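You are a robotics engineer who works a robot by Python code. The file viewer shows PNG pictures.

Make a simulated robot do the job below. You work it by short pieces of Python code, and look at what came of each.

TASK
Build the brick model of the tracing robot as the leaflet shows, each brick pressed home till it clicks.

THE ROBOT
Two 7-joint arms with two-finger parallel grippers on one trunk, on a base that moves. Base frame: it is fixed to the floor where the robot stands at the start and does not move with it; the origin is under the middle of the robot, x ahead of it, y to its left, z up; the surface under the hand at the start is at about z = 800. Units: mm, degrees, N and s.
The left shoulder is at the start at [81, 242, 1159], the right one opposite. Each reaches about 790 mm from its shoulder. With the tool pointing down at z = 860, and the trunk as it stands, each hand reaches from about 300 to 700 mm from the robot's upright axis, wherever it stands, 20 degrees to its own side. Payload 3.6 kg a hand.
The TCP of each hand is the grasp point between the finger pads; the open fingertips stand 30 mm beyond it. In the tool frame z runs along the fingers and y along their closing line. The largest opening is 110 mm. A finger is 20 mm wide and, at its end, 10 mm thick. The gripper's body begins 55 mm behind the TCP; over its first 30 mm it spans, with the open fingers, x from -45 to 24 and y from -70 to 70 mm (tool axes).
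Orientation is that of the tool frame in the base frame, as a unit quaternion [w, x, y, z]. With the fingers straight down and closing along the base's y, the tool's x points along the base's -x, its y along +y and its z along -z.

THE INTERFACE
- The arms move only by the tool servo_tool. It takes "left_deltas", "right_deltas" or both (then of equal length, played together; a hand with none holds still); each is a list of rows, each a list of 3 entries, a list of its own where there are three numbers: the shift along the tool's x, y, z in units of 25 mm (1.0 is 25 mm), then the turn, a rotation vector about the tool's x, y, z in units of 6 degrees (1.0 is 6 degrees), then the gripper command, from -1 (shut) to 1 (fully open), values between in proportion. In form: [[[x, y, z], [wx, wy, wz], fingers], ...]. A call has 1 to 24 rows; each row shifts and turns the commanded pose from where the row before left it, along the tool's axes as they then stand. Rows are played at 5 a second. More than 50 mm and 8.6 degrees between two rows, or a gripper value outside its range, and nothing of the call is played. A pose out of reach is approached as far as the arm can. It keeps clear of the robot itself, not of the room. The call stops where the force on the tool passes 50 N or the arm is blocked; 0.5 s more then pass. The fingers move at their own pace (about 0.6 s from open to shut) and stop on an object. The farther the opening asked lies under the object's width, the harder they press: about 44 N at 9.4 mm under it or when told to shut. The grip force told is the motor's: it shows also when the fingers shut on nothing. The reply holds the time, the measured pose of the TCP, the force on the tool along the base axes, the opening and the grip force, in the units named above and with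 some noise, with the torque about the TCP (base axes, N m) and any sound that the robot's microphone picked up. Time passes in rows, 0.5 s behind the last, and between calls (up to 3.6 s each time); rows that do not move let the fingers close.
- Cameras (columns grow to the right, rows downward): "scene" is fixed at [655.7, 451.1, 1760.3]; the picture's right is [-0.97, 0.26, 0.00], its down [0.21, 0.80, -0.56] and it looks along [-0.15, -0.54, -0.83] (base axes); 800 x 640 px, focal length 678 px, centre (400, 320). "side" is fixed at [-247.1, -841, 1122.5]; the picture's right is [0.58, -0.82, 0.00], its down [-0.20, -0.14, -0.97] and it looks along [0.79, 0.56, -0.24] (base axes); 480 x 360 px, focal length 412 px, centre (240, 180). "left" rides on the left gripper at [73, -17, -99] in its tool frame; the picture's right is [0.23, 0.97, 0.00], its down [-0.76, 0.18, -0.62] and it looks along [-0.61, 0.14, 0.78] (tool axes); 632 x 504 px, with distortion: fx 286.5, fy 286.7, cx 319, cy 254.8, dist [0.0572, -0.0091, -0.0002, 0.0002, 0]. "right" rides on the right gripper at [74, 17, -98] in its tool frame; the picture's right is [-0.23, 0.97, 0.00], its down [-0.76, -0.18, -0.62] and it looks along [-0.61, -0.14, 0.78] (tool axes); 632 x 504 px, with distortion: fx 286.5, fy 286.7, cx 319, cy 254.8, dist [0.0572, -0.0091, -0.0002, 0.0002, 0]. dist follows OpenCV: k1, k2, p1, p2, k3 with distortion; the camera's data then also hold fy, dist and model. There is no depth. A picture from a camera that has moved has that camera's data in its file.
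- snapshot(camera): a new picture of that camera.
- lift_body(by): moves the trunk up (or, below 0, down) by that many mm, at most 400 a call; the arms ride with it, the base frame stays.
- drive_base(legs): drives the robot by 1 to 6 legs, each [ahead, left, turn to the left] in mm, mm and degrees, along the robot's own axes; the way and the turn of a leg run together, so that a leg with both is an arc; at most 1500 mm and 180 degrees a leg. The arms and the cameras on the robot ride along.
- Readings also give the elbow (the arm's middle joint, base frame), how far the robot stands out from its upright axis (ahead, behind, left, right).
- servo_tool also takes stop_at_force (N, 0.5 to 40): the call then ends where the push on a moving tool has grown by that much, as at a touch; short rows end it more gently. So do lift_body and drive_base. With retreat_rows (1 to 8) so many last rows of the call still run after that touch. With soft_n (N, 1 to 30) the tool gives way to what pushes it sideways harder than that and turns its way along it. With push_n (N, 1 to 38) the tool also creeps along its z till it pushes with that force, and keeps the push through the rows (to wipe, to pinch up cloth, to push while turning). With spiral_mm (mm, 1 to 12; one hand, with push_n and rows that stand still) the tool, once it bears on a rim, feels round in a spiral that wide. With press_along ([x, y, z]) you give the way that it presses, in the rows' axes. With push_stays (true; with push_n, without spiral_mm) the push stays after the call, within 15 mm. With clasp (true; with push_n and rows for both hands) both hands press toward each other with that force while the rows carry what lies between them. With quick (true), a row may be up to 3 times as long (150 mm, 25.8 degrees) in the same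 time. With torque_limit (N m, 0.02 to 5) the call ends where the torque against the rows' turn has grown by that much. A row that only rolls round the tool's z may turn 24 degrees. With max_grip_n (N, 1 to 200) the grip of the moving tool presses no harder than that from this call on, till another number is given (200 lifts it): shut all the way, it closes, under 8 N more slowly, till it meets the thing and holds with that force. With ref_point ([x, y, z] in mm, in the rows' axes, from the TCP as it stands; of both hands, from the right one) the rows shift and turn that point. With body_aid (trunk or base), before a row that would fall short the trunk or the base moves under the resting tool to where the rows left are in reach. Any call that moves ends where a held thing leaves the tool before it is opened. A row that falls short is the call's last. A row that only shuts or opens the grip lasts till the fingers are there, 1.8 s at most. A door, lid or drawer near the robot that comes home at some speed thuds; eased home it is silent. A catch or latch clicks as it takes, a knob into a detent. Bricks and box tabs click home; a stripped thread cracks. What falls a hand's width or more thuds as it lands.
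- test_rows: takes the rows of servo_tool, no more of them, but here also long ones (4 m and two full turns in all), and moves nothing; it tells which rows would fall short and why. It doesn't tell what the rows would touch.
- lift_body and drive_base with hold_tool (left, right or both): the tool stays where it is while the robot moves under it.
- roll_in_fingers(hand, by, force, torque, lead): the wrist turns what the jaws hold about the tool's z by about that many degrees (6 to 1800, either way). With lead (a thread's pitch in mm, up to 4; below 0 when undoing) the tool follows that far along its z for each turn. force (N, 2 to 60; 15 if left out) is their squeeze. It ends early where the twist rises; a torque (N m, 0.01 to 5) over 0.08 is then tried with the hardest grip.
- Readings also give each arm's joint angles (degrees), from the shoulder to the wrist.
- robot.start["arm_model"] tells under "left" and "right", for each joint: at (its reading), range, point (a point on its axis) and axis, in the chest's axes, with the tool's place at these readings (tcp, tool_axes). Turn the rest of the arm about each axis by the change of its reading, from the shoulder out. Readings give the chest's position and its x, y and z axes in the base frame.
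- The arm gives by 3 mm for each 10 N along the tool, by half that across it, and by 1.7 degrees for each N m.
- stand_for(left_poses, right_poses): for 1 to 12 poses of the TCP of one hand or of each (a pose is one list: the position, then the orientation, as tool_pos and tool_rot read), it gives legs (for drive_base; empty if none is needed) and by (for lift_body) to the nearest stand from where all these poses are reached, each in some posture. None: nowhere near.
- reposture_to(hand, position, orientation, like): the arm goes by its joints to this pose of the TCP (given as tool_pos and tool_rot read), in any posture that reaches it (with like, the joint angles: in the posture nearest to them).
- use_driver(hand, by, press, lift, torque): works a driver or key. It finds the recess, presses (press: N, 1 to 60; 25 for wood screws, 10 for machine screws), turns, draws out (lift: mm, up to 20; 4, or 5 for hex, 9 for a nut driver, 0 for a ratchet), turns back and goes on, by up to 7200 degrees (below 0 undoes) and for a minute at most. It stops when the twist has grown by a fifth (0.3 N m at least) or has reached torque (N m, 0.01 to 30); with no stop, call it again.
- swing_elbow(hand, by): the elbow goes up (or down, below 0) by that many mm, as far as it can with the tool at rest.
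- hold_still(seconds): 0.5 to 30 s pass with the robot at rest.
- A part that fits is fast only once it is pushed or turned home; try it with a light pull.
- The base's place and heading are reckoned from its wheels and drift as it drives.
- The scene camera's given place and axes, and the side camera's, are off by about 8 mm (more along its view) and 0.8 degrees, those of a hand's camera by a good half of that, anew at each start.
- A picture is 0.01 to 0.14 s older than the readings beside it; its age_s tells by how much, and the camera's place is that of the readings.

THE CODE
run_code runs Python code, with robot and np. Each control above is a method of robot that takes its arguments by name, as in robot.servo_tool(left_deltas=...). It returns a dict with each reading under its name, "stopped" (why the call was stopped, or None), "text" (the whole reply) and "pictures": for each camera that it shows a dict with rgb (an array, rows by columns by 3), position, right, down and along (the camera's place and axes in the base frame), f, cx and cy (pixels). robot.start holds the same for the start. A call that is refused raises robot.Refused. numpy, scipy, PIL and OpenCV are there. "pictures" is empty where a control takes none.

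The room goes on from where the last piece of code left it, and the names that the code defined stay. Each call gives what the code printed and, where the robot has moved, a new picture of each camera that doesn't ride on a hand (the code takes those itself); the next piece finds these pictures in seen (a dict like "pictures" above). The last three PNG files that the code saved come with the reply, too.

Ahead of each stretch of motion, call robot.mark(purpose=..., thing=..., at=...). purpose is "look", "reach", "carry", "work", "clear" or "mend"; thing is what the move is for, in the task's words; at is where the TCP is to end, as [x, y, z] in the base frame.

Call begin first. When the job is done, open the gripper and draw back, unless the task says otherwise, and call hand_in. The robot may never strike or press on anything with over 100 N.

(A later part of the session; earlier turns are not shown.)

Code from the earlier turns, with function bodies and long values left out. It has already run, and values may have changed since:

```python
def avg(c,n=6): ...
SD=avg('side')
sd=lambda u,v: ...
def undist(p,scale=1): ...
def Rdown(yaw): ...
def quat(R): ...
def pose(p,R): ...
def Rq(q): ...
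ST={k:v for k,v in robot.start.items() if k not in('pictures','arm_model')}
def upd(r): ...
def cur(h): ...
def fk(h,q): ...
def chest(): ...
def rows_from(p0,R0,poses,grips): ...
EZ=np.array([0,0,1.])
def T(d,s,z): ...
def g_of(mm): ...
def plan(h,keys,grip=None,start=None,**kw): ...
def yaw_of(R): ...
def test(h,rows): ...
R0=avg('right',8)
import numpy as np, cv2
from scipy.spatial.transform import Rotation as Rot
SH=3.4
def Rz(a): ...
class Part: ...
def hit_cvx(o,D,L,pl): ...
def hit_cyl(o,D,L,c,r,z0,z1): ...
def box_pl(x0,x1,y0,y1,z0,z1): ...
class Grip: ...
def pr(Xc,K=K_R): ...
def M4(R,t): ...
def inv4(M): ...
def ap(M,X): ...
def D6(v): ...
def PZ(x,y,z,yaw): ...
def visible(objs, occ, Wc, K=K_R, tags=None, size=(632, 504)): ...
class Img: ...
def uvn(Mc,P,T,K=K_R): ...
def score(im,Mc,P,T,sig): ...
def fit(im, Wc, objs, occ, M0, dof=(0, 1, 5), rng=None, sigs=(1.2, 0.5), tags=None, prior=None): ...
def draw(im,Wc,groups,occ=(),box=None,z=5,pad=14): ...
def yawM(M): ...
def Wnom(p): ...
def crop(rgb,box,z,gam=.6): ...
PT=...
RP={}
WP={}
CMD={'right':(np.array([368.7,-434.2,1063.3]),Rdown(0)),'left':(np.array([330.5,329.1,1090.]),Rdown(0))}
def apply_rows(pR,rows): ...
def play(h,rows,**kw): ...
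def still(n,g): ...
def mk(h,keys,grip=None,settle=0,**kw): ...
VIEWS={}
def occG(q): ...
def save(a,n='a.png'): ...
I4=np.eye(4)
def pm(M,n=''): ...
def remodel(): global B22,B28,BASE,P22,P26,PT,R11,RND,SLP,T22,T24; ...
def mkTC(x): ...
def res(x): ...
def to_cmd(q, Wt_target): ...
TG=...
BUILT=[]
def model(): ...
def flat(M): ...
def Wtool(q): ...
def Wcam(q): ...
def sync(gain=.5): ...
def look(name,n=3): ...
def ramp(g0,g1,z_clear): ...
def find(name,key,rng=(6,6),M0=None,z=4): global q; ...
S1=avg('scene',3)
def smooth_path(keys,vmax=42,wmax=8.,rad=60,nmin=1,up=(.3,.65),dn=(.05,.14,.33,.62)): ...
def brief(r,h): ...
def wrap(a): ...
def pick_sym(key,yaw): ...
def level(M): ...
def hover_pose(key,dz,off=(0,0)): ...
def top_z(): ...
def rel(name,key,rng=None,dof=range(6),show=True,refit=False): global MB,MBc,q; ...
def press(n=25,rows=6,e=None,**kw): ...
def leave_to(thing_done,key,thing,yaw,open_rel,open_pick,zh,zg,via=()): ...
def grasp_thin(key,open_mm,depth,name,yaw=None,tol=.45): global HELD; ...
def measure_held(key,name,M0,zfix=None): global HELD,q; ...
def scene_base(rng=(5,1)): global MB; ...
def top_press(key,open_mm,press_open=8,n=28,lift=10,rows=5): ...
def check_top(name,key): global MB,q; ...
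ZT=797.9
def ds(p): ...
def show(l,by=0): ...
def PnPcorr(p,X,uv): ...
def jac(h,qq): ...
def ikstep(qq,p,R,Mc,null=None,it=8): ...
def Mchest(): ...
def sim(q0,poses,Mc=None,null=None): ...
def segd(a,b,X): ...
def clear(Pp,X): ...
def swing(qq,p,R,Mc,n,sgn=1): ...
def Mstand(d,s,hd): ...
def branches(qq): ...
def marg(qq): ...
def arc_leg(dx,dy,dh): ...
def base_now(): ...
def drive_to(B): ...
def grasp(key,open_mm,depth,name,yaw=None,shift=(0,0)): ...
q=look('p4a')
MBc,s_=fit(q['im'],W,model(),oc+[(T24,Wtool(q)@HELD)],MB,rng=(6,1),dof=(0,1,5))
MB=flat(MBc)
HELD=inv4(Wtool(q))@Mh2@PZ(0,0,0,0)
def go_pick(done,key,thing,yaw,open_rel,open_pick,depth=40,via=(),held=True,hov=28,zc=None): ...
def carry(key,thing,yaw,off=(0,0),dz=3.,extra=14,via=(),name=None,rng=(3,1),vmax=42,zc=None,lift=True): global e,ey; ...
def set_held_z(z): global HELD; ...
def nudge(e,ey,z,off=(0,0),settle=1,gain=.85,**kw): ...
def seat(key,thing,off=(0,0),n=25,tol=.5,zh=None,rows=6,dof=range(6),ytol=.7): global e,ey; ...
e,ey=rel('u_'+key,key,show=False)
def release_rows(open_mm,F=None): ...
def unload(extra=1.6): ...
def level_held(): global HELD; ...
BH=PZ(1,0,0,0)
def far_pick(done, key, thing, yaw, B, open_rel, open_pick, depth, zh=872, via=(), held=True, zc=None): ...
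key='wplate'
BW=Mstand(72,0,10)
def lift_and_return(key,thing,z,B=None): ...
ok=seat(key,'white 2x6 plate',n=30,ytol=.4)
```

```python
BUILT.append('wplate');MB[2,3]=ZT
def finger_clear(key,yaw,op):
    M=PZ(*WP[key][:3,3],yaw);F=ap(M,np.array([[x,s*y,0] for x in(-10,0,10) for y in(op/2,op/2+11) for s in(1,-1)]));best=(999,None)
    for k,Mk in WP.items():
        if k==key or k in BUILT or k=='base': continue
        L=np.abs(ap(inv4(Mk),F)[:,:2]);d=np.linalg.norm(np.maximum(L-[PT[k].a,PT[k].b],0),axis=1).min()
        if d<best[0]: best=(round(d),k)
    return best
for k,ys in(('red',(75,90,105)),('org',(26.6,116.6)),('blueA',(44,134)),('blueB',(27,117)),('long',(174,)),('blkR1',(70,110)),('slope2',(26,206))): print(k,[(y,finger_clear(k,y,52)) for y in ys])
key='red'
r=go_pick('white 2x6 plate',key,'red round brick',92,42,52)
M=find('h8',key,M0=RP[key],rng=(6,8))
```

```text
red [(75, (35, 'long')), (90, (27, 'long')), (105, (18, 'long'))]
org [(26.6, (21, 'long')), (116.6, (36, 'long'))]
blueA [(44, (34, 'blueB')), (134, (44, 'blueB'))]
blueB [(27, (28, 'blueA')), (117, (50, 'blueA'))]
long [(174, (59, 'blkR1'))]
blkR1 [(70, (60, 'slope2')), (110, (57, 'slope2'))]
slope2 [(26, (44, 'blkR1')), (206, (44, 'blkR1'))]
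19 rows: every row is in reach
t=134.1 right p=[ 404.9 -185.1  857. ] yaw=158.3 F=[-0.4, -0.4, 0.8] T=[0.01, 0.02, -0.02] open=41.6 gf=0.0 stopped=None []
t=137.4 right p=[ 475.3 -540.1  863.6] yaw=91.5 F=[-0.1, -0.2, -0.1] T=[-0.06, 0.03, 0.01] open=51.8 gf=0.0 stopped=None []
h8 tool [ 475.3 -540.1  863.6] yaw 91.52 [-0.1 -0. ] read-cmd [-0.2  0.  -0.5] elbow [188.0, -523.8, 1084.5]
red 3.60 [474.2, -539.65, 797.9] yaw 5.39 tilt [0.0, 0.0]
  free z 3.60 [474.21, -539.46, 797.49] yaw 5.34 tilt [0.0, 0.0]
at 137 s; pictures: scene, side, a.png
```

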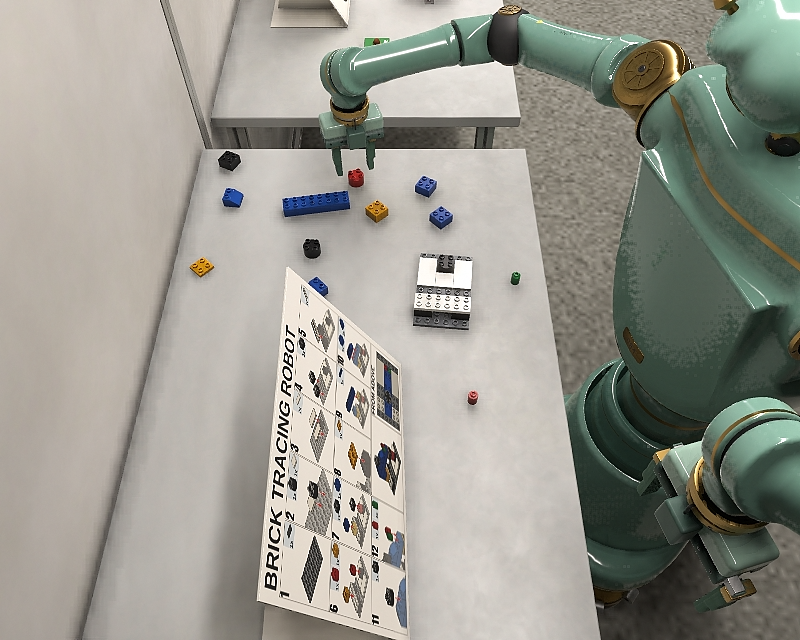

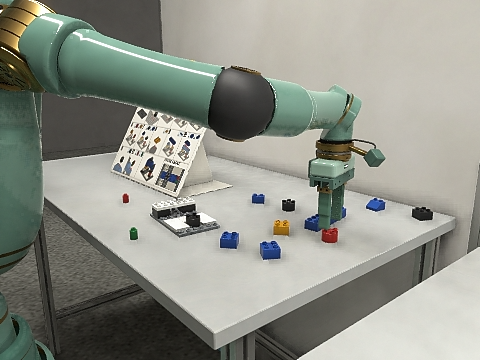

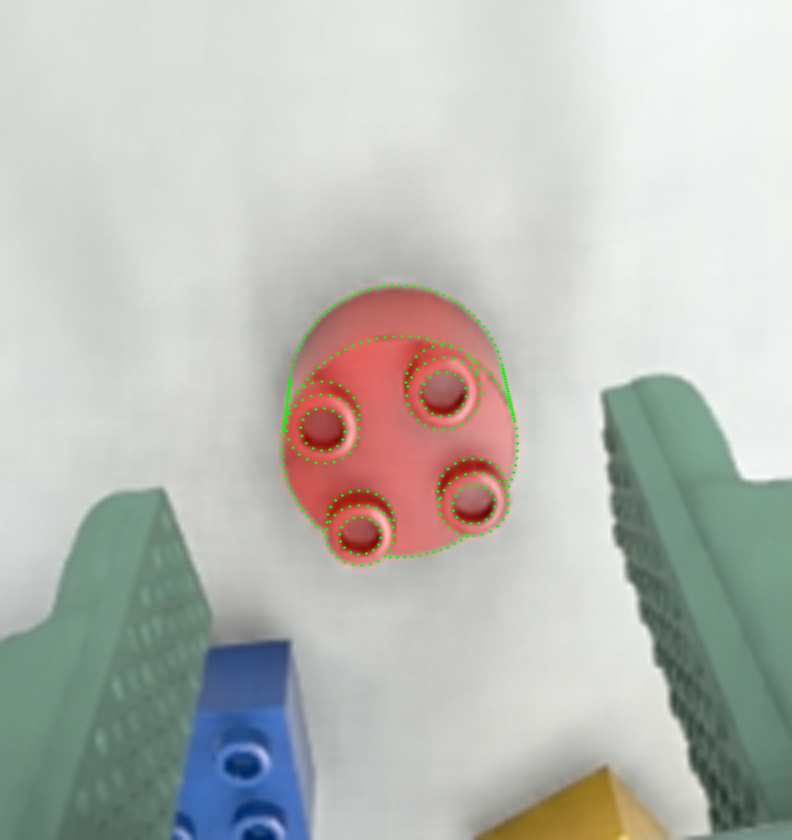

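```python
grasp(key,46,37.5,'g8',yaw=92)
assert 29<ST['right_opening']<32
set_held_z(HELD[2,3]-.4);level_held();pm(HELD)
r=carry(key,'red round brick',69)
```

```text
t=139.6 right p=[ 475.7 -539.6  834.9] yaw=91.9 F=[-0.3, 0.0, 0.5] T=[0.02, 0.03, 0.02] open=30.3 gf=43.7 stopped=None []
g8 tool [ 475.7 -539.6  834.9] yaw 91.98 [-0.2 -0.1] read-cmd [ 1.5  0.1 -0.5] elbow [191.7, -522.2, 1068.6]
HELD z fixed 3.50 [0.04, -0.17, 37.01] yaw -93.48 tilt [0.05, 0.23]
HELD z free 3.50 [-0.08, -0.19, 37.21] yaw -93.43 tilt [0.05, 0.23]
 [0.15, -0.15, 36.81] yaw -93.43 tilt [0.0, 0.0]
[ 369.3 -274.9  867.5] 65.4 14 rows: every row is in reach
t=142.5 right p=[ 367.8 -277.1  867.9] yaw=65.8 F=[0.4, 0.0, -0.2] T=[0.0, 0.0, 0.0] open=30.3 gf=43.7 stopped=None []
p_red tool [ 367.8 -277.1  867.9] yaw 65.72 [-0.2 -0.1] read-cmd [-0.7 -1.1  0.2] elbow [203.5, -513.6, 1060.0]
base 3.53 [389.05, -230.82, 798.37] yaw -21.18 tilt [-0.35, 0.07]
   held off target (plate axes) [-2.84, -3.02, 7.2] yaw 0.32 tilt [0.48, 0.16]
   held moved 3.56 [-0.12, -0.1, 0.0] yaw 0.24 tilt [0.0, -0.0]
at 143 s; pictures: scene, side, a.png
```

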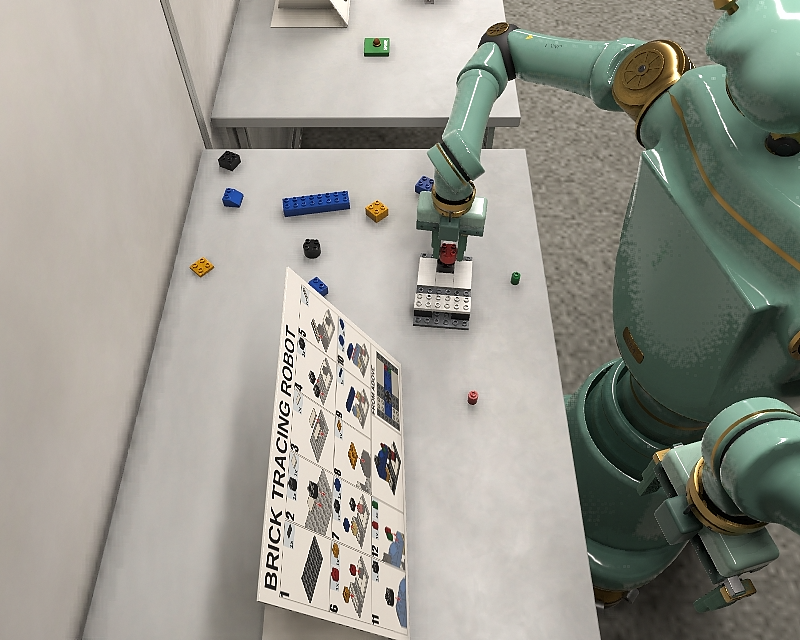

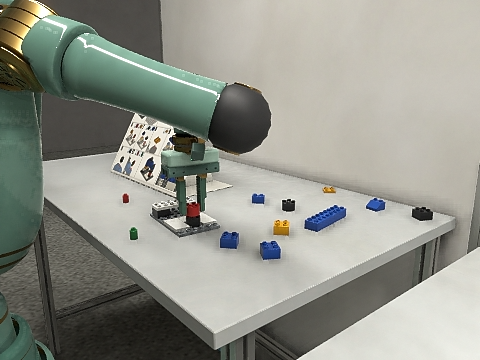

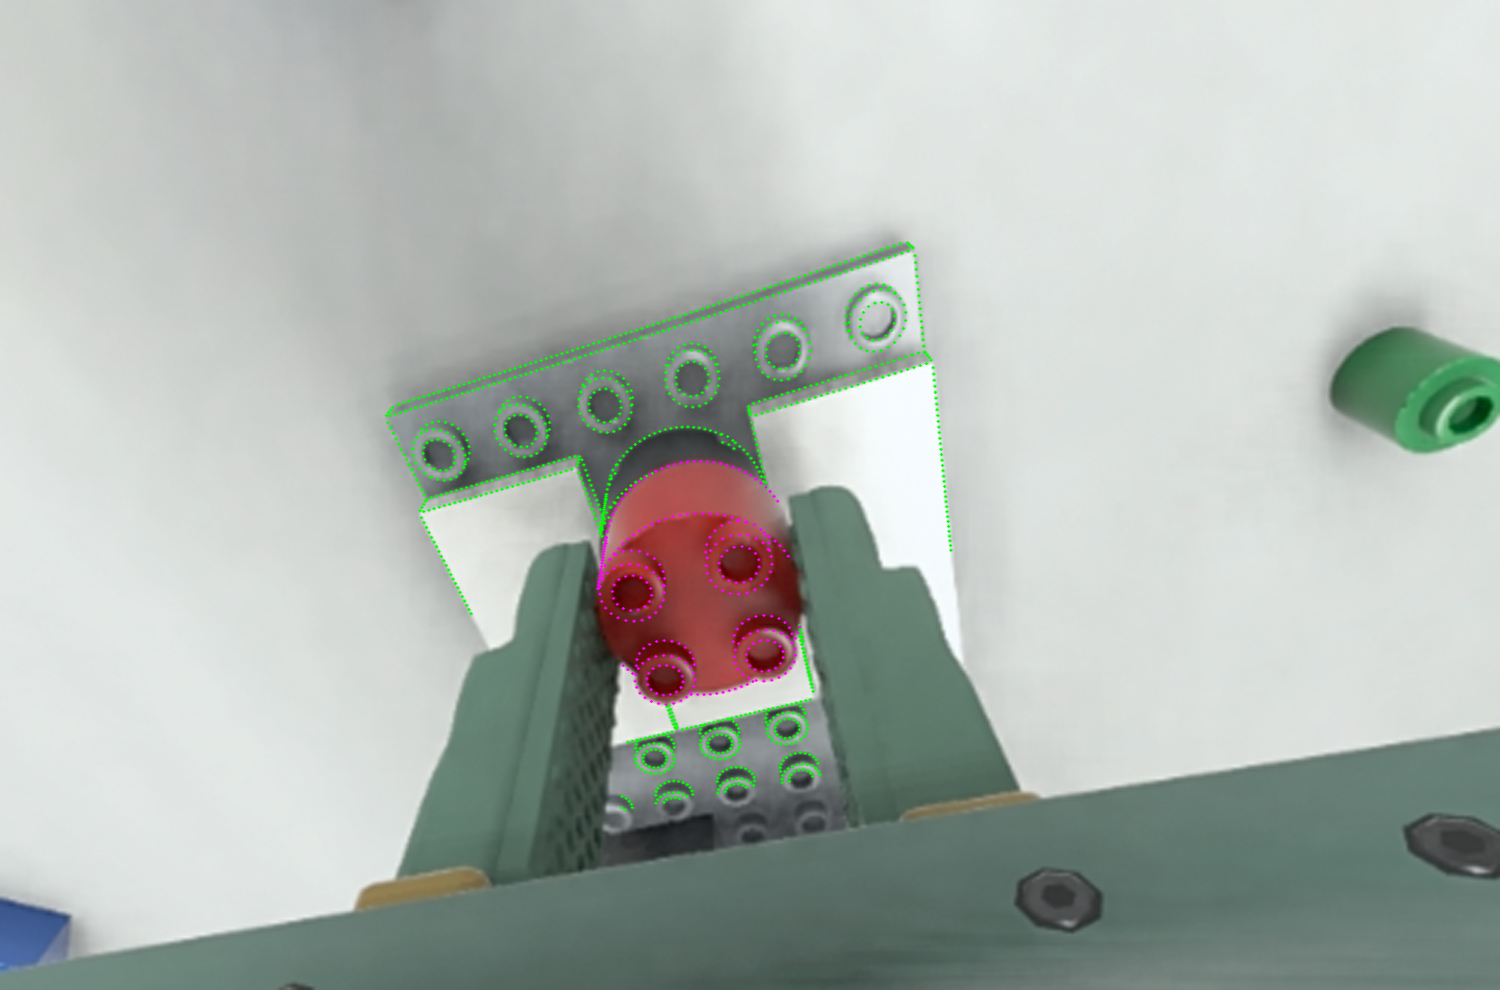

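```python
TILT=np.array([-.14,.08])
def tilted(M):
    return M4(Rot.from_rotvec(np.radians([-TILT[1],TILT[0],0])).as_matrix()@Rz(yawM(M)),M[:3,3])
def rel(name,key,rng=None,dof=None,show=True,refit=False):
    global MBc,q,MB
    q=look(name);W=Wcam(q);oc=occG(q);Mh=Wtool(q)@HELD;oc2=oc+[(PT[key],Mh)]
    M4d,s4=fit(q['im'],W,model(),oc2,tilted(MB),rng=rng,dof=(0,1,2,5))
    M6d,s6=fit(q['im'],W,model(),oc2,M4d,dof=range(6),sigs=(.5,))
    es=[];ys=[]
    for M in(M4d,M6d):
        es.append((inv4(M)@Mh)[:3,3]-TG[key][:3,3]);ys.append(yawM(inv4(M@TG[key])@Mh))
    MBc=M6d;e_=np.mean(es,0);y_=float(np.mean(ys))
    print('   base',M6d[:3,3],'%.2f'%yawM(M6d),np.round(M6d[:2,2]*57.3,2).tolist(),'sc %.2f %.2f'%(s4,s6),'| held off',np.round(e_,2).tolist(),'yaw %.2f'%y_,'(6d-4d',np.round(es[1]-es[0],2).tolist(),')')
    if refit:
        Mh2,s2=fit(q['im'],W,[(PT[key],I4)],oc+[(p_,MBc@m_) for p_,m_ in model()[1:]],Mh,dof=(0,1,5) if PT[key].nx>1 else (0,1));pm(inv4(Mh)@Mh2,'   held moved %.2f'%s2)
    c=MBc@TG[key];MB=PZ(*c[:3,3],yawM(c))@inv4(TG[key])
    if show:
        save(draw(q['im'],W,[[(p_,MBc@m_) for p_,m_ in model()],[(PT[key],Mh)]],oc,box=(130,30,550,330),z=3))
    return e_,y_
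def seat(key,thing,off=(0,0),n=25,tol=.62,zh=None,rows=6,ytol=.9):
    global e,ey
    robot.mark(purpose='work',thing=thing,at=[float(x) for x in hover_pose(key,-SH)[0]])
    zh=SH+1.3 if zh is None else zh
    if PT[key].nx==1: ey=0
    for i in range(5):
        d=np.hypot(e[0]-off[0],e[1]-off[1])
        if d<tol and abs(ey)<ytol and e[2]<SH+3.2: break
        r=nudge(e,ey,zh if e[2]>zh+1.6 or e[2]<zh-.9 else e[2],off,gain=.85 if d>1.2 else .95);e,ey=rel('n_'+key,key,show=False)
        if PT[key].nx==1: ey=0
    if np.hypot(e[0]-off[0],e[1]-off[1])<tol+.1:
        r=press(n,rows);clicked='click' in r['text']
        e,ey=rel('s_'+key,key,refit=True);return clicked
ok=seat(key,'red round brick',n=25);print(ok)
```

```text
t=143.2 right p=[ 370.8 -273.8  865.9] yaw=65.2 F=[0.9, 0.1, -0.2] T=[0.0, 0.03, -0.01] open=30.3 gf=43.9 stopped=None []
n_red tool [ 370.8 -273.8  865.9] yaw 65.19 [-0.2 -0.1] read-cmd [-0.9  0.7 -0.1] elbow [207.0, -512.9, 1059.5]
   base [ 389.  -229.4  798. ] -21.16 [-0.23, 0.15] sc 3.57 3.57 | held off [-0.81, -0.24, 5.44] yaw -0.23 (6d-4d [0.04, -0.01, -0.01] )
t=143.8 right p=[ 372.8 -275.2  867.2] yaw=65.2 F=[-0.2, 0.2, 0.1] T=[0.0, -0.03, 0.0] open=30.3 gf=43.8 stopped=None []
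n_red tool [ 372.8 -275.2  867.2] yaw 65.23 [-0.2 -0.1] read-cmd [ 0.3 -0.7  1.2] elbow [207.9, -510.7, 1057.8]
   base [ 389.  -230.5  798.9] -21.13 [-0.12, 0.17] sc 3.54 3.54 | held off [1.17, 0.18, 5.86] yaw -0.21 (6d-4d [0.01, -0.02, -0.08] )
t=144.5 right p=[ 371.6 -274.8  865.3] yaw=65.2 F=[-0.3, 0.2, -0.4] T=[-0.01, 0.01, 0.0] open=30.3 gf=43.4 stopped=None []
n_red tool [ 371.6 -274.8  865.3] yaw 65.17 [-0.2 -0.1] read-cmd [ 0.2 -0.5 -0.7] elbow [204.3, -507.4, 1060.5]
   base [ 389.2 -229.6  797.9] -21.17 [-0.09, 0.07] sc 3.57 3.57 | held off [0.0, -0.76, 4.96] yaw -0.23 (6d-4d [-0.02, 0.0, -0.02] )
t=145.3 right p=[ 371.  -274.5  866.2] yaw=65.2 F=[0.3, -0.5, 0.3] T=[-0.02, 0.01, -0.02] open=30.3 gf=43.9 stopped=None []
n_red tool [ 371.  -274.5  866.2] yaw 65.22 [-0.1 -0.1] read-cmd [-0.7 -0.9  0.2] elbow [206.2, -511.8, 1057.3]
   base [ 388.7 -230.5  798.5] -21.20 [-0.25, 0.2] sc 3.60 3.60 | held off [-0.38, 0.38, 5.23] yaw -0.17 (6d-4d [0.07, -0.02, -0.04] )
t=146.6 right p=[ 372.2 -273.8  860.3] yaw=65.2 F=[-0.3, -4.6, 25.8] T=[-0.08, 0.16, 0.0] open=30.3 gf=44.4 stopped=None ['heard: click']
s_red tool [ 372.2 -273.8  860.3] yaw 65.24 [ 0.1 -0.2] read-cmd [0. 0. 0.] elbow [205.9, -511.3, 1055.5]
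   base [ 389.6 -229.8  798.4] -21.14 [-0.12, 0.07] sc 3.51 3.51 | held off [-0.05, 0.4, -0.5] yaw -0.20 (6d-4d [-0.01, 0.0, -0.0] )
   held moved 3.51 [-0.14, -0.07, 0.0] yaw 0.38 tilt [-0.0, 0.0]
True
at 147 s; pictures: scene, side, a.png
```

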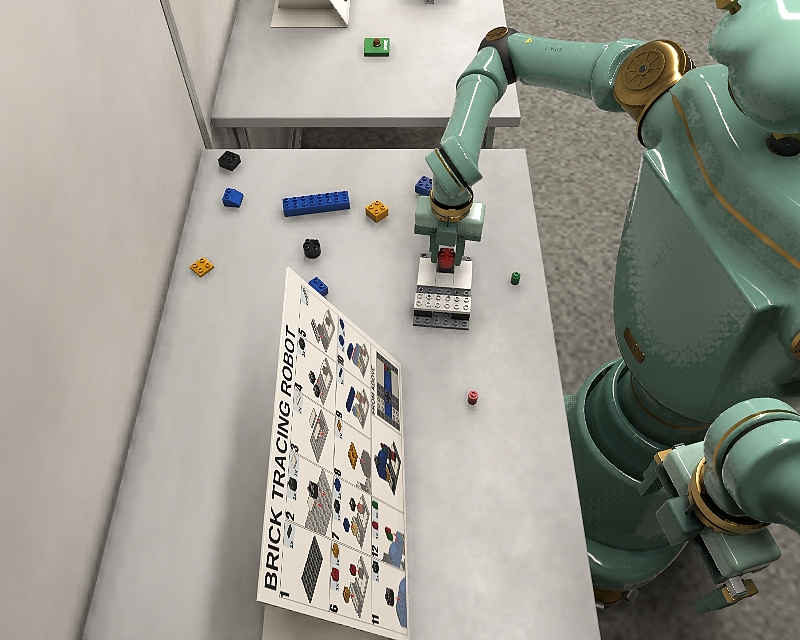

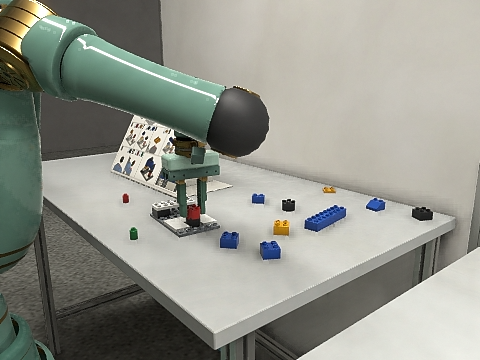

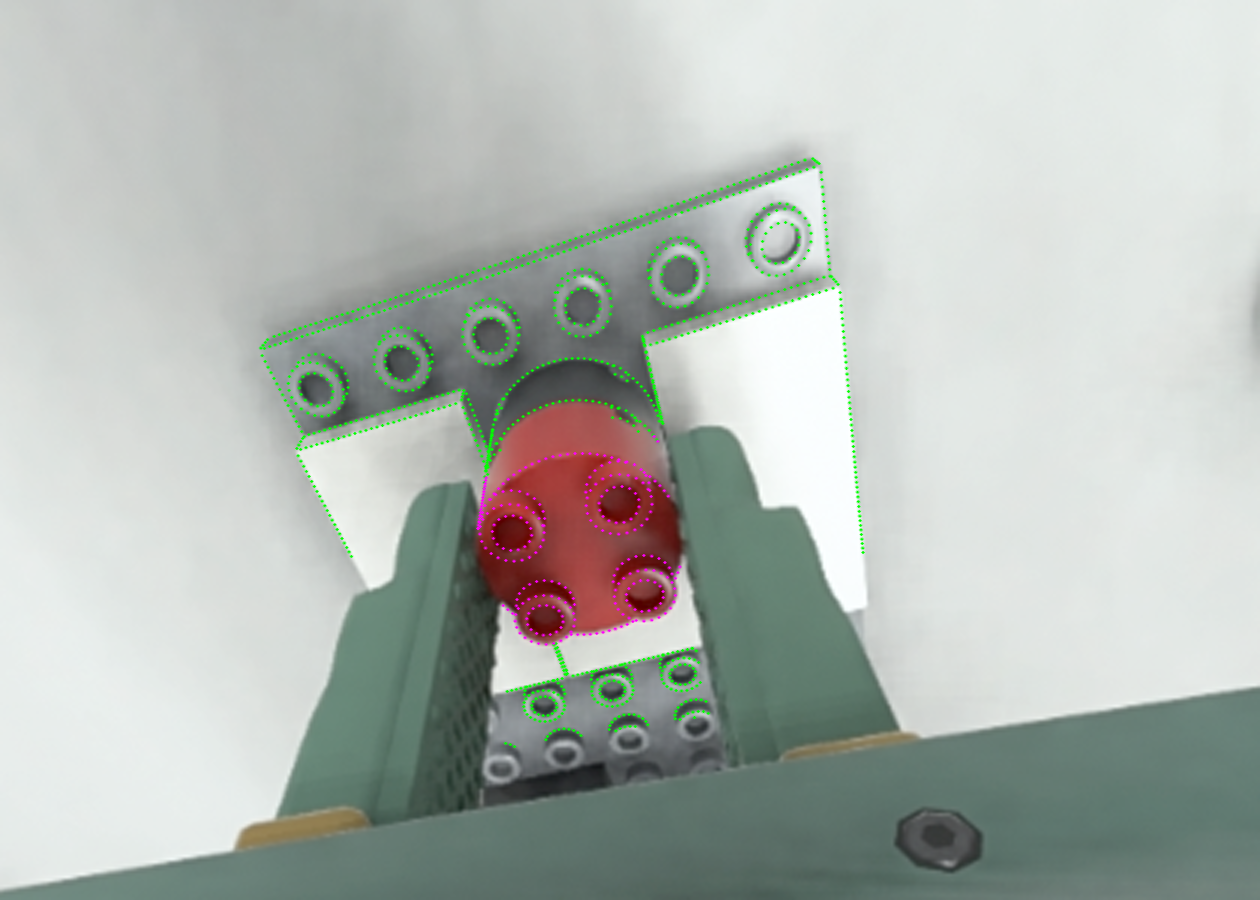

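```python
BUILT.append('red');MB[2,3]=ZT
def seat(key,thing,off=(0,0),n=25,tol=.7,zh=None,rows=6,ytol=.9):
    global e,ey
    robot.mark(purpose='work',thing=thing,at=[float(x) for x in hover_pose(key,-SH)[0]])
    zh=SH+1.3 if zh is None else zh
    if PT[key].nx==1: ey=0
    for i in range(5):
        d=np.hypot(e[0]-off[0],e[1]-off[1])
        if d<tol and abs(ey)<ytol and e[2]<SH+3.5: break
        r=nudge(e,ey,zh if e[2]>zh+1.6 or e[2]<zh-.9 else e[2],off,gain=.85 if d>1.6 else .65);e,ey=rel('n_'+key,key,show=False)
        if PT[key].nx==1: ey=0
    if np.hypot(e[0]-off[0],e[1]-off[1])<tol+.1:
        r=press(n,rows);clicked='click' in r['text']
        e,ey=rel('s_'+key,key,refit=True);return clicked
key='org'
r=go_pick('red round brick',key,'orange 2x2 brick',116.6,42,52,depth=38)
M=find('h9',key,M0=RP[key]@PZ(0,0,0,90))
```

```text
17 rows: every row is in reach
t=147.5 right p=[ 370.8 -273.6  859.6] yaw=65.3 F=[-0.3, -0.1, -0.3] T=[0.01, -0.03, 0.0] open=42.4 gf=0.0 stopped=None []
t=150.5 right p=[ 459.4 -442.1  862.6] yaw=116.2 F=[0.3, 0.8, -0.7] T=[0.02, -0.01, -0.03] open=52.5 gf=0.0 stopped=None []
h9 tool [ 459.4 -442.1  862.6] yaw 116.32 [-0.2  0.5] read-cmd [ 0.2  0.  -0.3] elbow [182.3, -526.3, 1076.5]
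org 3.61 [458.17, -442.26, 797.9] yaw 117.27 tilt [0.0, 0.0]
  free z 3.63 [458.08, -441.91, 797.07] yaw 117.23 tilt [0.0, 0.0]
at 151 s; pictures: scene, side, a.png
```

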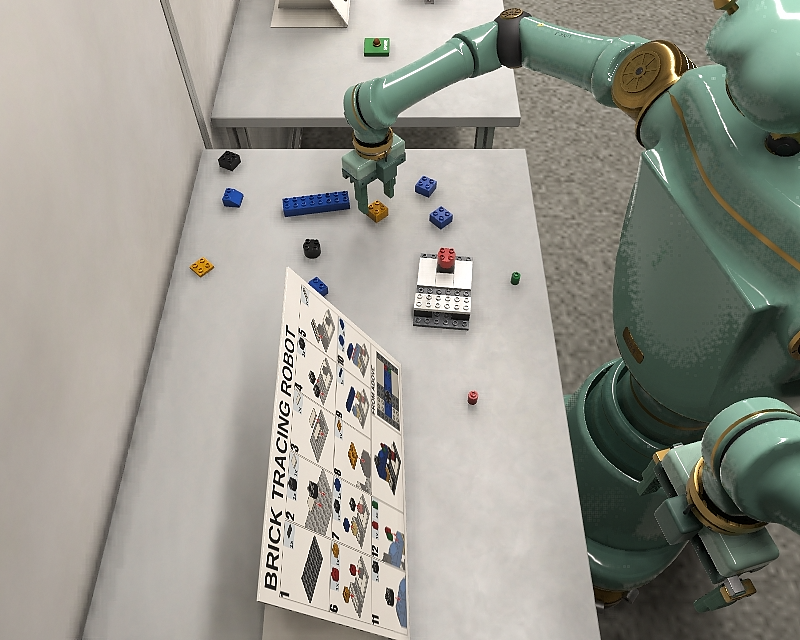

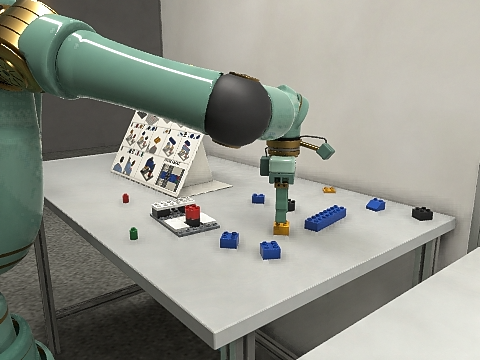

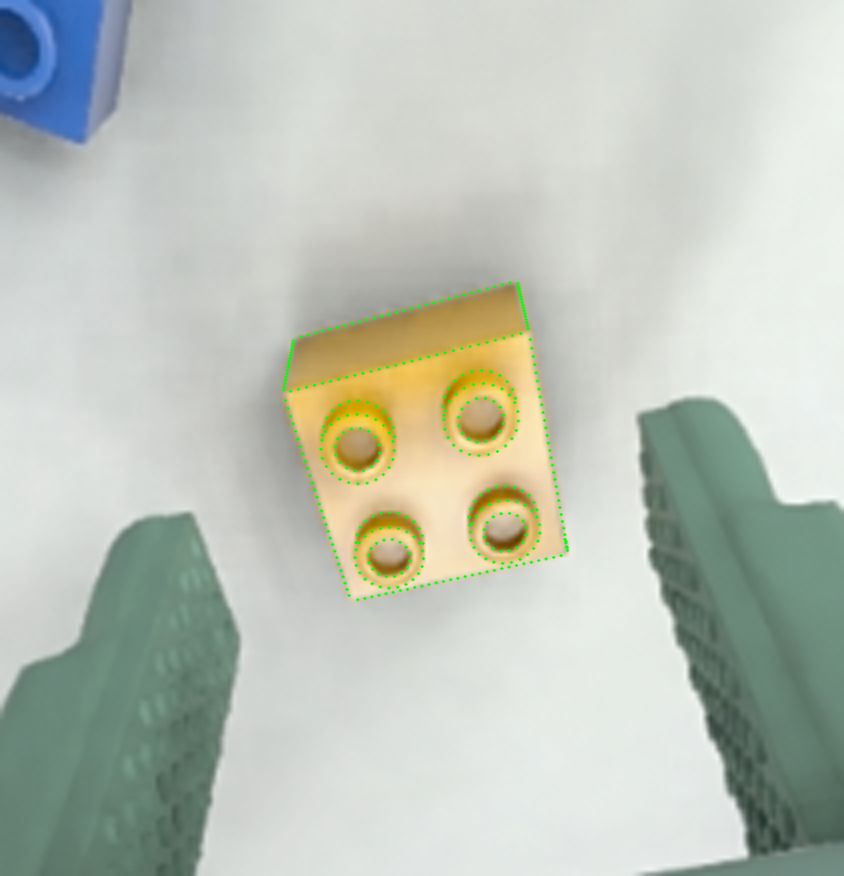

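```python
grasp(key,46,38,'g9')
assert 29<ST['right_opening']<32
set_held_z(HELD[2,3]-.7);level_held();pm(HELD)
r=carry(key,'orange 2x2 brick',159)
if np.hypot(*e[:2])<5: ok=seat(key,'orange 2x2 brick',n=25);print(ok)
```

```text
t=152.9 right p=[ 457.2 -442.8  837.1] yaw=117.7 F=[-0.6, 0.3, 0.3] T=[0.01, 0.02, -0.01] open=30.4 gf=43.8 stopped=None []
g9 tool [ 457.2 -442.8  837.1] yaw 117.72 [-0.2 -0.1] read-cmd [-1.  -0.5  1.2] elbow [182.5, -523.8, 1063.6]
HELD z fixed 3.61 [-2.16, -0.19, 39.2] yaw -179.67 tilt [-0.03, 0.22]
HELD z free 3.63 [-1.78, -0.11, 38.52] yaw -179.69 tilt [-0.03, 0.22]
 [-1.39, -0.03, 37.82] yaw -179.69 tilt [0.0, 0.0]
[ 408.1 -185.5  874.9] 159.2 14 rows: every row is in reach
t=155.8 right p=[ 404.8 -188.2  874.5] yaw=159.3 F=[0.7, -0.1, -0.3] T=[-0.01, 0.0, -0.01] open=30.4 gf=44.3 stopped=None []
p_org tool [ 404.8 -188.2  874.5] yaw 159.30 [ 0.1 -0.2] read-cmd [-1.7 -1.4 -0.2] elbow [280.0, -443.2, 1016.6]
   base [ 387.7 -230.5  798.2] -21.26 [-0.12, -0.12] sc 3.52 3.53 | held off [-0.54, -2.36, 6.44] yaw 0.22 (6d-4d [-0.08, 0.06, -0.25] )
   held moved 3.45 [0.04, 0.12, 0.0] yaw 0.04 tilt [-0.0, 0.0]
t=156.5 right p=[ 406.8 -183.7  874.4] yaw=159.4 F=[0.4, -0.1, -0.1] T=[-0.01, -0.01, 0.02] open=30.4 gf=43.8 stopped=None []
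n_org tool [ 406.8 -183.7  874.4] yaw 159.40 [ 0.1 -0.2] read-cmd [-0.8  1.4 -0.3] elbow [280.0, -438.5, 1017.9]
   base [ 388.3 -228.3  798. ] -21.17 [-0.07, -0.09] sc 3.49 3.50 | held off [-0.11, 0.19, 6.55] yaw 0.24 (6d-4d [-0.09, 0.06, -0.2] )
t=157.9 right p=[ 405.9 -185.2  868.6] yaw=159.4 F=[-0.2, -4.4, 25.8] T=[-0.03, 0.22, 0.02] open=30.4 gf=43.9 stopped=None ['heard: click']
s_org tool [ 405.9 -185.2  868.6] yaw 159.43 [ 0.1 -0.1] read-cmd [0. 0. 0.] elbow [276.7, -438.8, 1012.3]
   base [ 387.2 -229.4  798.1] -20.98 [-0.03, -0.09] sc 3.48 3.49 | held off [0.42, -0.02, 0.66] yaw 0.09 (6d-4d [-0.07, 0.03, -0.18] )
   held moved 3.42 [0.05, 0.14, 0.0] yaw 0.01 tilt [-0.0, 0.0]
True
at 158 s; pictures: scene, side, a.png
```

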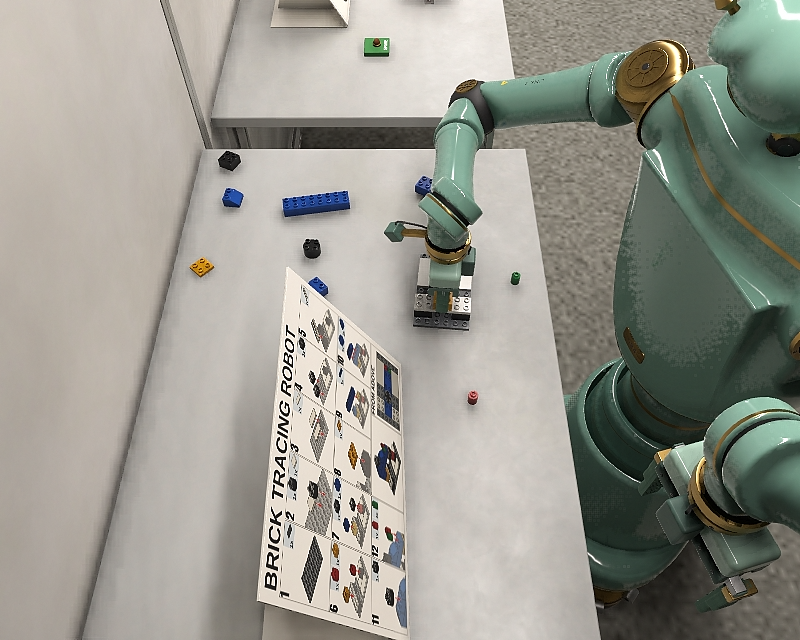

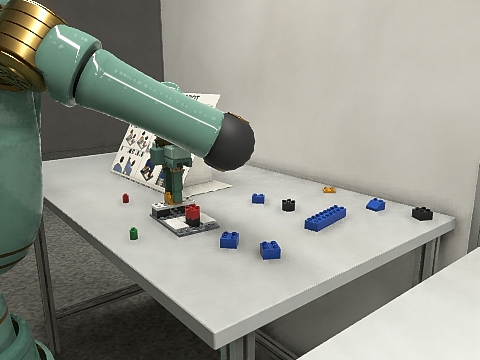

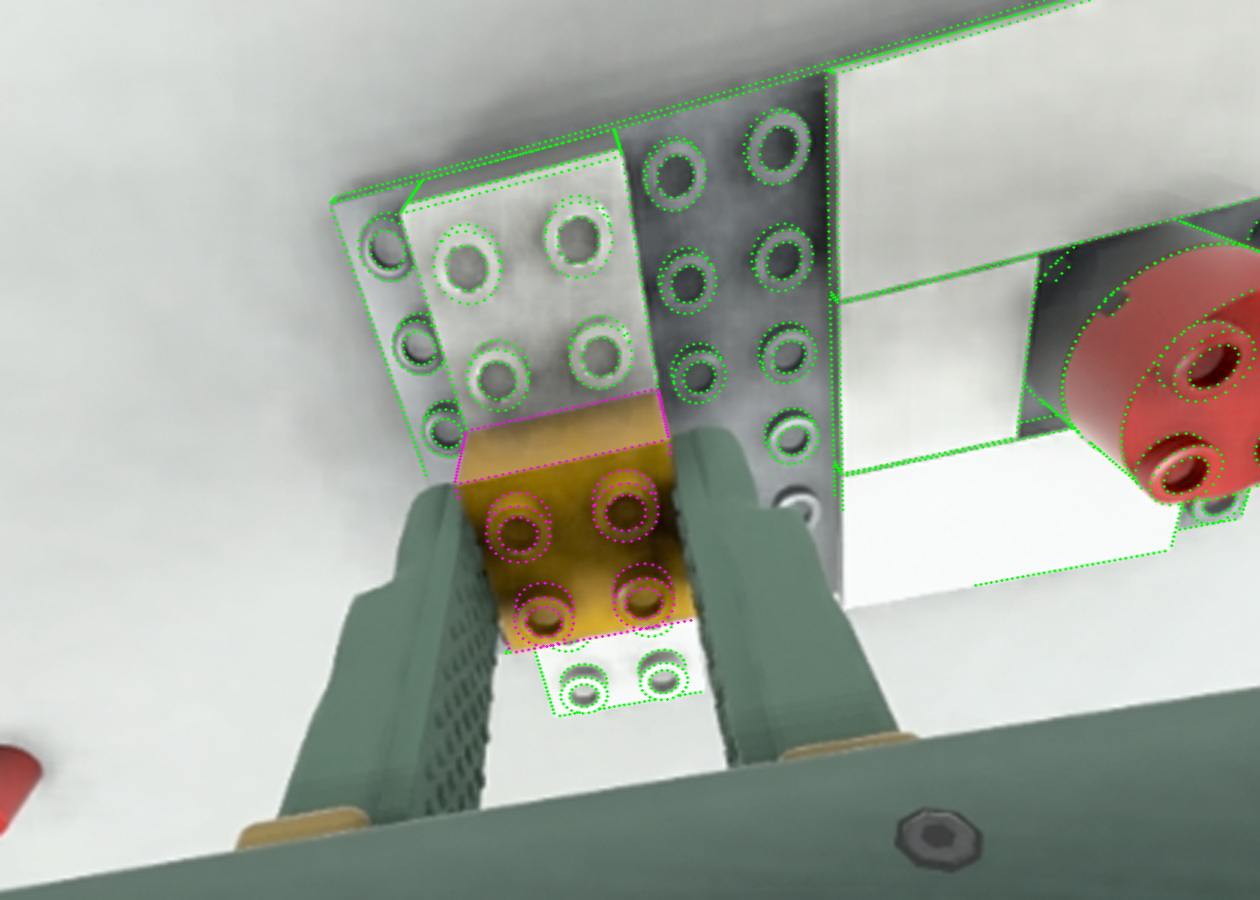

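```python
BUILT.append('org');MB[2,3]=ZT
TG['blueA'],TG['blueB']=TG['blueB'],TG['blueA']
key='blueB'
r=go_pick('orange 2x2 brick',key,'blue 2x2 brick',117,42,52,depth=38)
M=find('h10',key,M0=RP[key]@PZ(0,0,0,90))
```

```text
16 rows: every row is in reach
t=158.8 right p=[ 408.3 -185.2  869.5] yaw=159.4 F=[0.6, -0.1, -0.4] T=[-0.01, -0.01, 0.02] open=42.6 gf=0.1 stopped=None []
t=161.5 right p=[ 345.  -392.6  863.3] yaw=117.2 F=[-0.5, -0.4, 0.6] T=[-0.01, 0.0, 0.02] open=52.3 gf=0.0 stopped=None []
h10 tool [ 345.  -392.6  863.3] yaw 117.27 [-0.3  0.2] read-cmd [ 0.1  0.3 -0.1] elbow [120.0, -549.3, 1137.9]
blueB 3.84 [342.32, -392.02, 797.9] yaw 117.48 tilt [0.0, 0.0]
  free z 3.85 [342.25, -391.81, 797.43] yaw 117.46 tilt [0.0, 0.0]
at 162 s; pictures: scene, side, a.png
```

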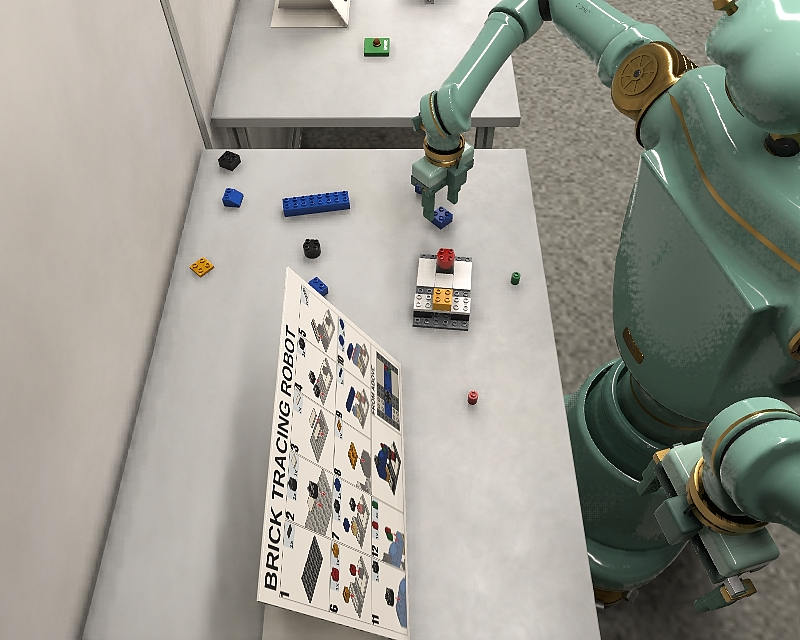

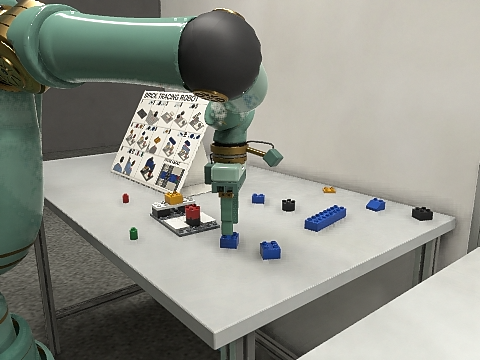

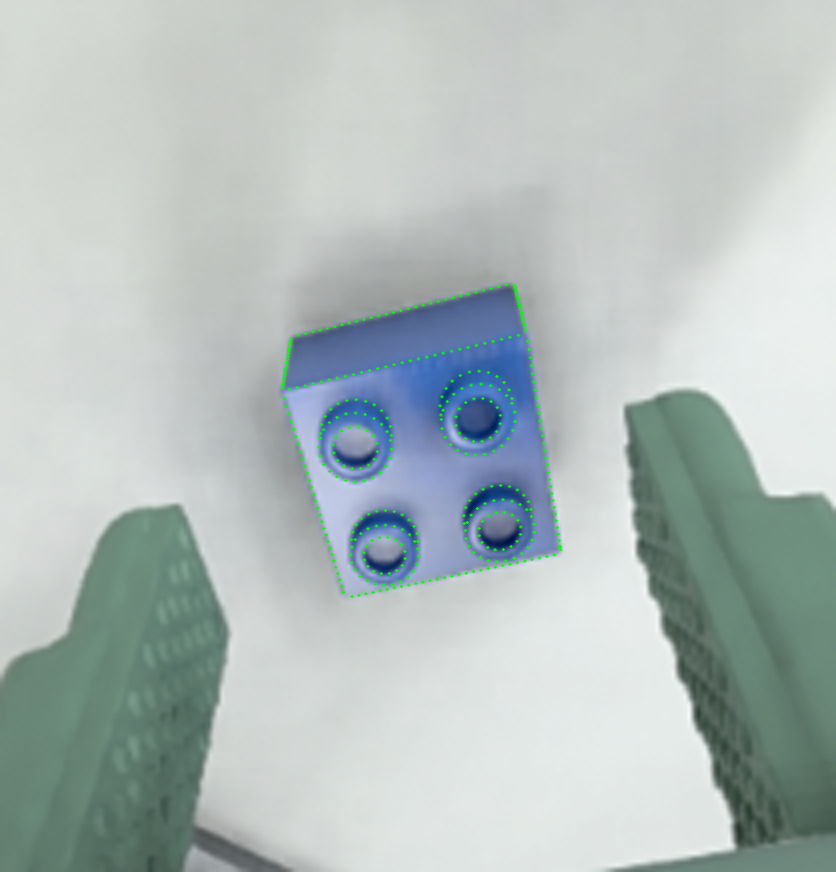

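```python
grasp(key,46,38,'g10')
assert 29<ST['right_opening']<32
set_held_z(HELD[2,3]-.5);level_held();pm(HELD)
r=carry(key,'blue 2x2 brick',69)
if np.hypot(*e[:2])<5: ok=seat(key,'blue 2x2 brick',n=25);print(ok)
```

```text
t=163.3 right p=[ 343.2 -393.3  836.8] yaw=117.3 F=[-1.0, -0.2, 0.7] T=[0.03, -0.02, 0.04] open=30.3 gf=43.9 stopped=None []
g10 tool [ 343.2 -393.3  836.8] yaw 117.34 [0.1 0.1] read-cmd [ 0.9 -1.3  0.9] elbow [123.7, -548.6, 1127.2]
HELD z fixed 3.69 [-0.75, 0.0, 38.9] yaw 179.82 tilt [-0.04, -0.13]
HELD z free 3.71 [-1.1, -0.09, 39.53] yaw 179.90 tilt [-0.04, -0.13]
 [-0.82, -0.04, 39.03] yaw 179.90 tilt [0.0, 0.0]
[ 404.  -185.4  895.3] 68.9 14 rows: every row is in reach
t=166.2 right p=[ 405.2 -185.5  895.9] yaw=69.1 F=[-0.2, 0.5, -0.2] T=[0.04, -0.02, 0.01] open=30.3 gf=44.2 stopped=None []
p_blueB tool [ 405.2 -185.5  895.9] yaw 69.09 [0.1 0.1] read-cmd [ 0.6 -0.1  0.3] elbow [290.5, -450.0, 1052.0]
   base [ 390.7 -228.7  798. ] -21.01 [-0.18, 0.31] sc 3.54 3.54 | held off [-1.56, -1.71, 7.81] yaw 0.17 (6d-4d [0.07, -0.14, 0.13] )
   held moved 3.47 [-0.01, 0.01, 0.0] yaw -0.02 tilt [-0.0, -0.0]
t=167.0 right p=[ 407.1 -184.6  893.8] yaw=68.6 F=[-0.4, -0.1, -0.6] T=[0.0, 0.01, -0.05] open=30.3 gf=44.0 stopped=None []
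n_blueB tool [ 407.1 -184.6  893.8] yaw 68.60 [0.1 0.1] read-cmd [ 0.7 -0.   0.5] elbow [294.2, -448.2, 1051.7]
   base [ 390.5 -228.6  798. ] -21.01 [0.01, 0.26] sc 3.53 3.53 | held off [-0.11, -0.22, 5.68] yaw -0.29 (6d-4d [-0.05, -0.17, 0.18] )
t=168.4 right p=[ 405.7 -183.5  887.3] yaw=68.8 F=[-2.4, -3.5, 25.1] T=[-0.08, 0.24, 0.06] open=30.3 gf=44.1 stopped=None ['heard: click']
s_blueB tool [ 405.7 -183.5  887.3] yaw 68.78 [0. 0.] read-cmd [0. 0. 0.] elbow [291.8, -450.0, 1046.3]
   base [ 388.8 -227.8  797.4] -21.00 [-0.07, 0.44] sc 3.58 3.59 | held off [0.11, 0.01, -0.14] yaw -0.14 (6d-4d [0.02, -0.24, 0.28] )
   held moved 3.50 [0.07, -0.01, 0.0] yaw -0.12 tilt [0.0, -0.0]
True
at 168 s; pictures: scene, side, a.png
```

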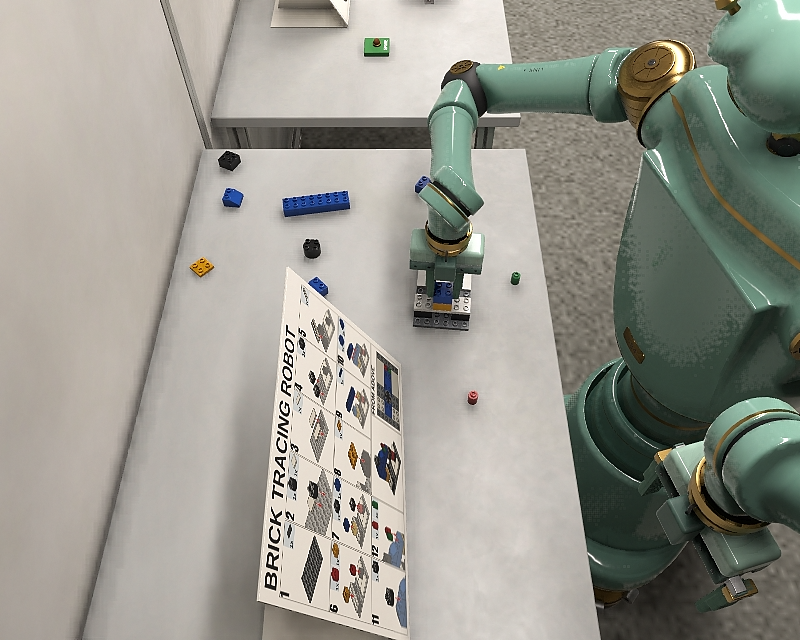

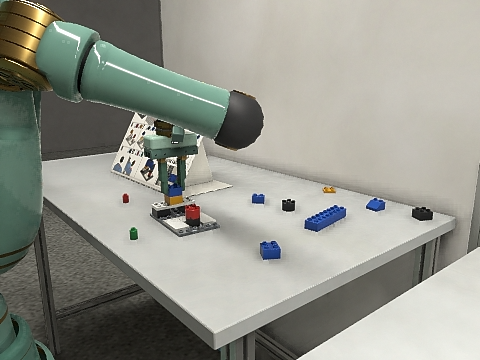

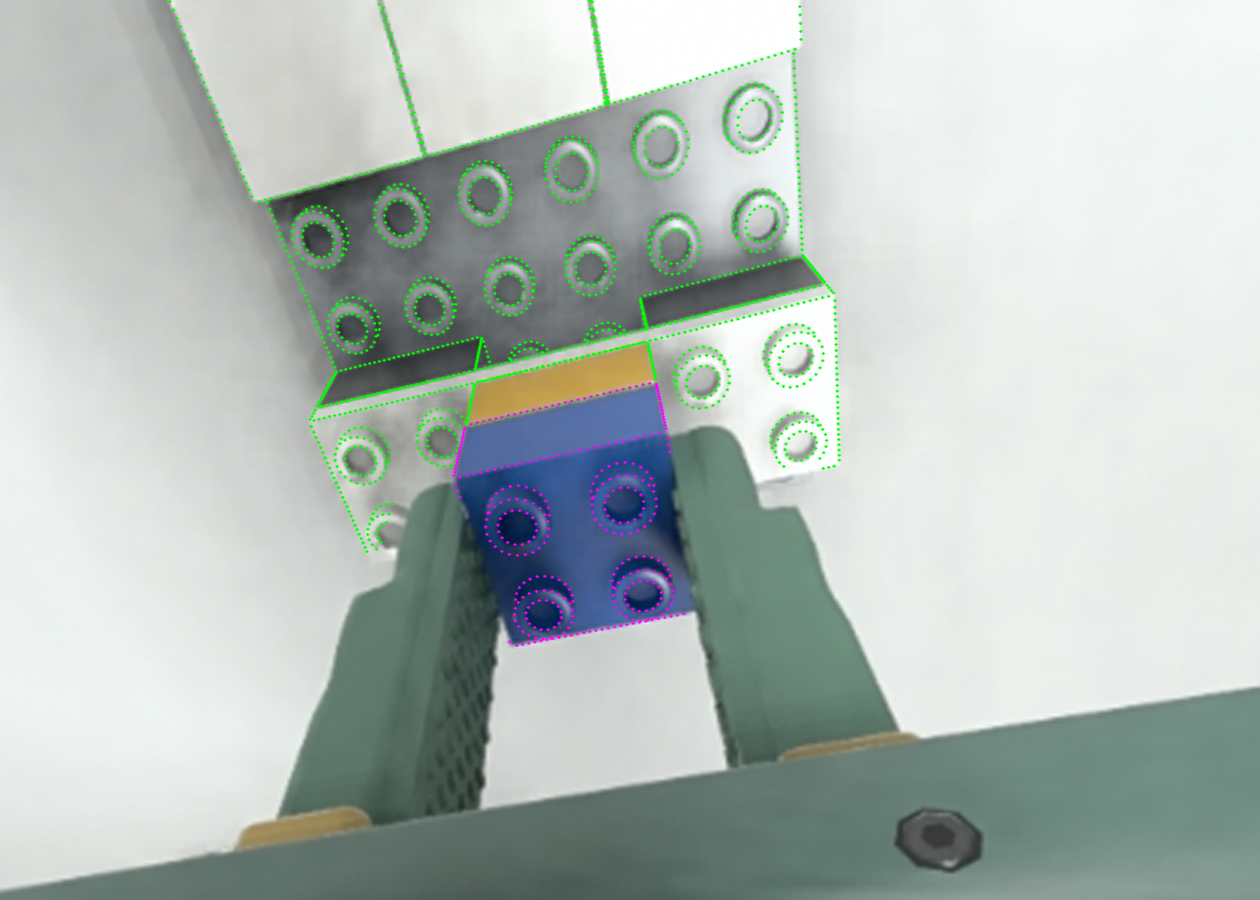

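```python
BUILT.append('blueB');MB[2,3]=ZT
save(np.hstack([crop(S1['rgb'],(140,0,300,200),5,.8),crop(SD['rgb'],(380,100,480,300),5,.8)]),'a.png')
save(np.vstack([np.hstack([VIEWS['h4']['rgb'],VIEWS['h4b']['rgb']]),np.hstack([VIEWS['h7']['rgb'],R0['rgb']])]),'b.png')
s_=avg('scene',2);d_=avg('side',2)
save(np.hstack([crop(s_['rgb'],(390,170,510,330),6,.8),crop(d_['rgb'],(125,90,225,250),6,.8)]),'c.png')
```

```text
at 168 s; pictures: a.png, b.png, c.png
```

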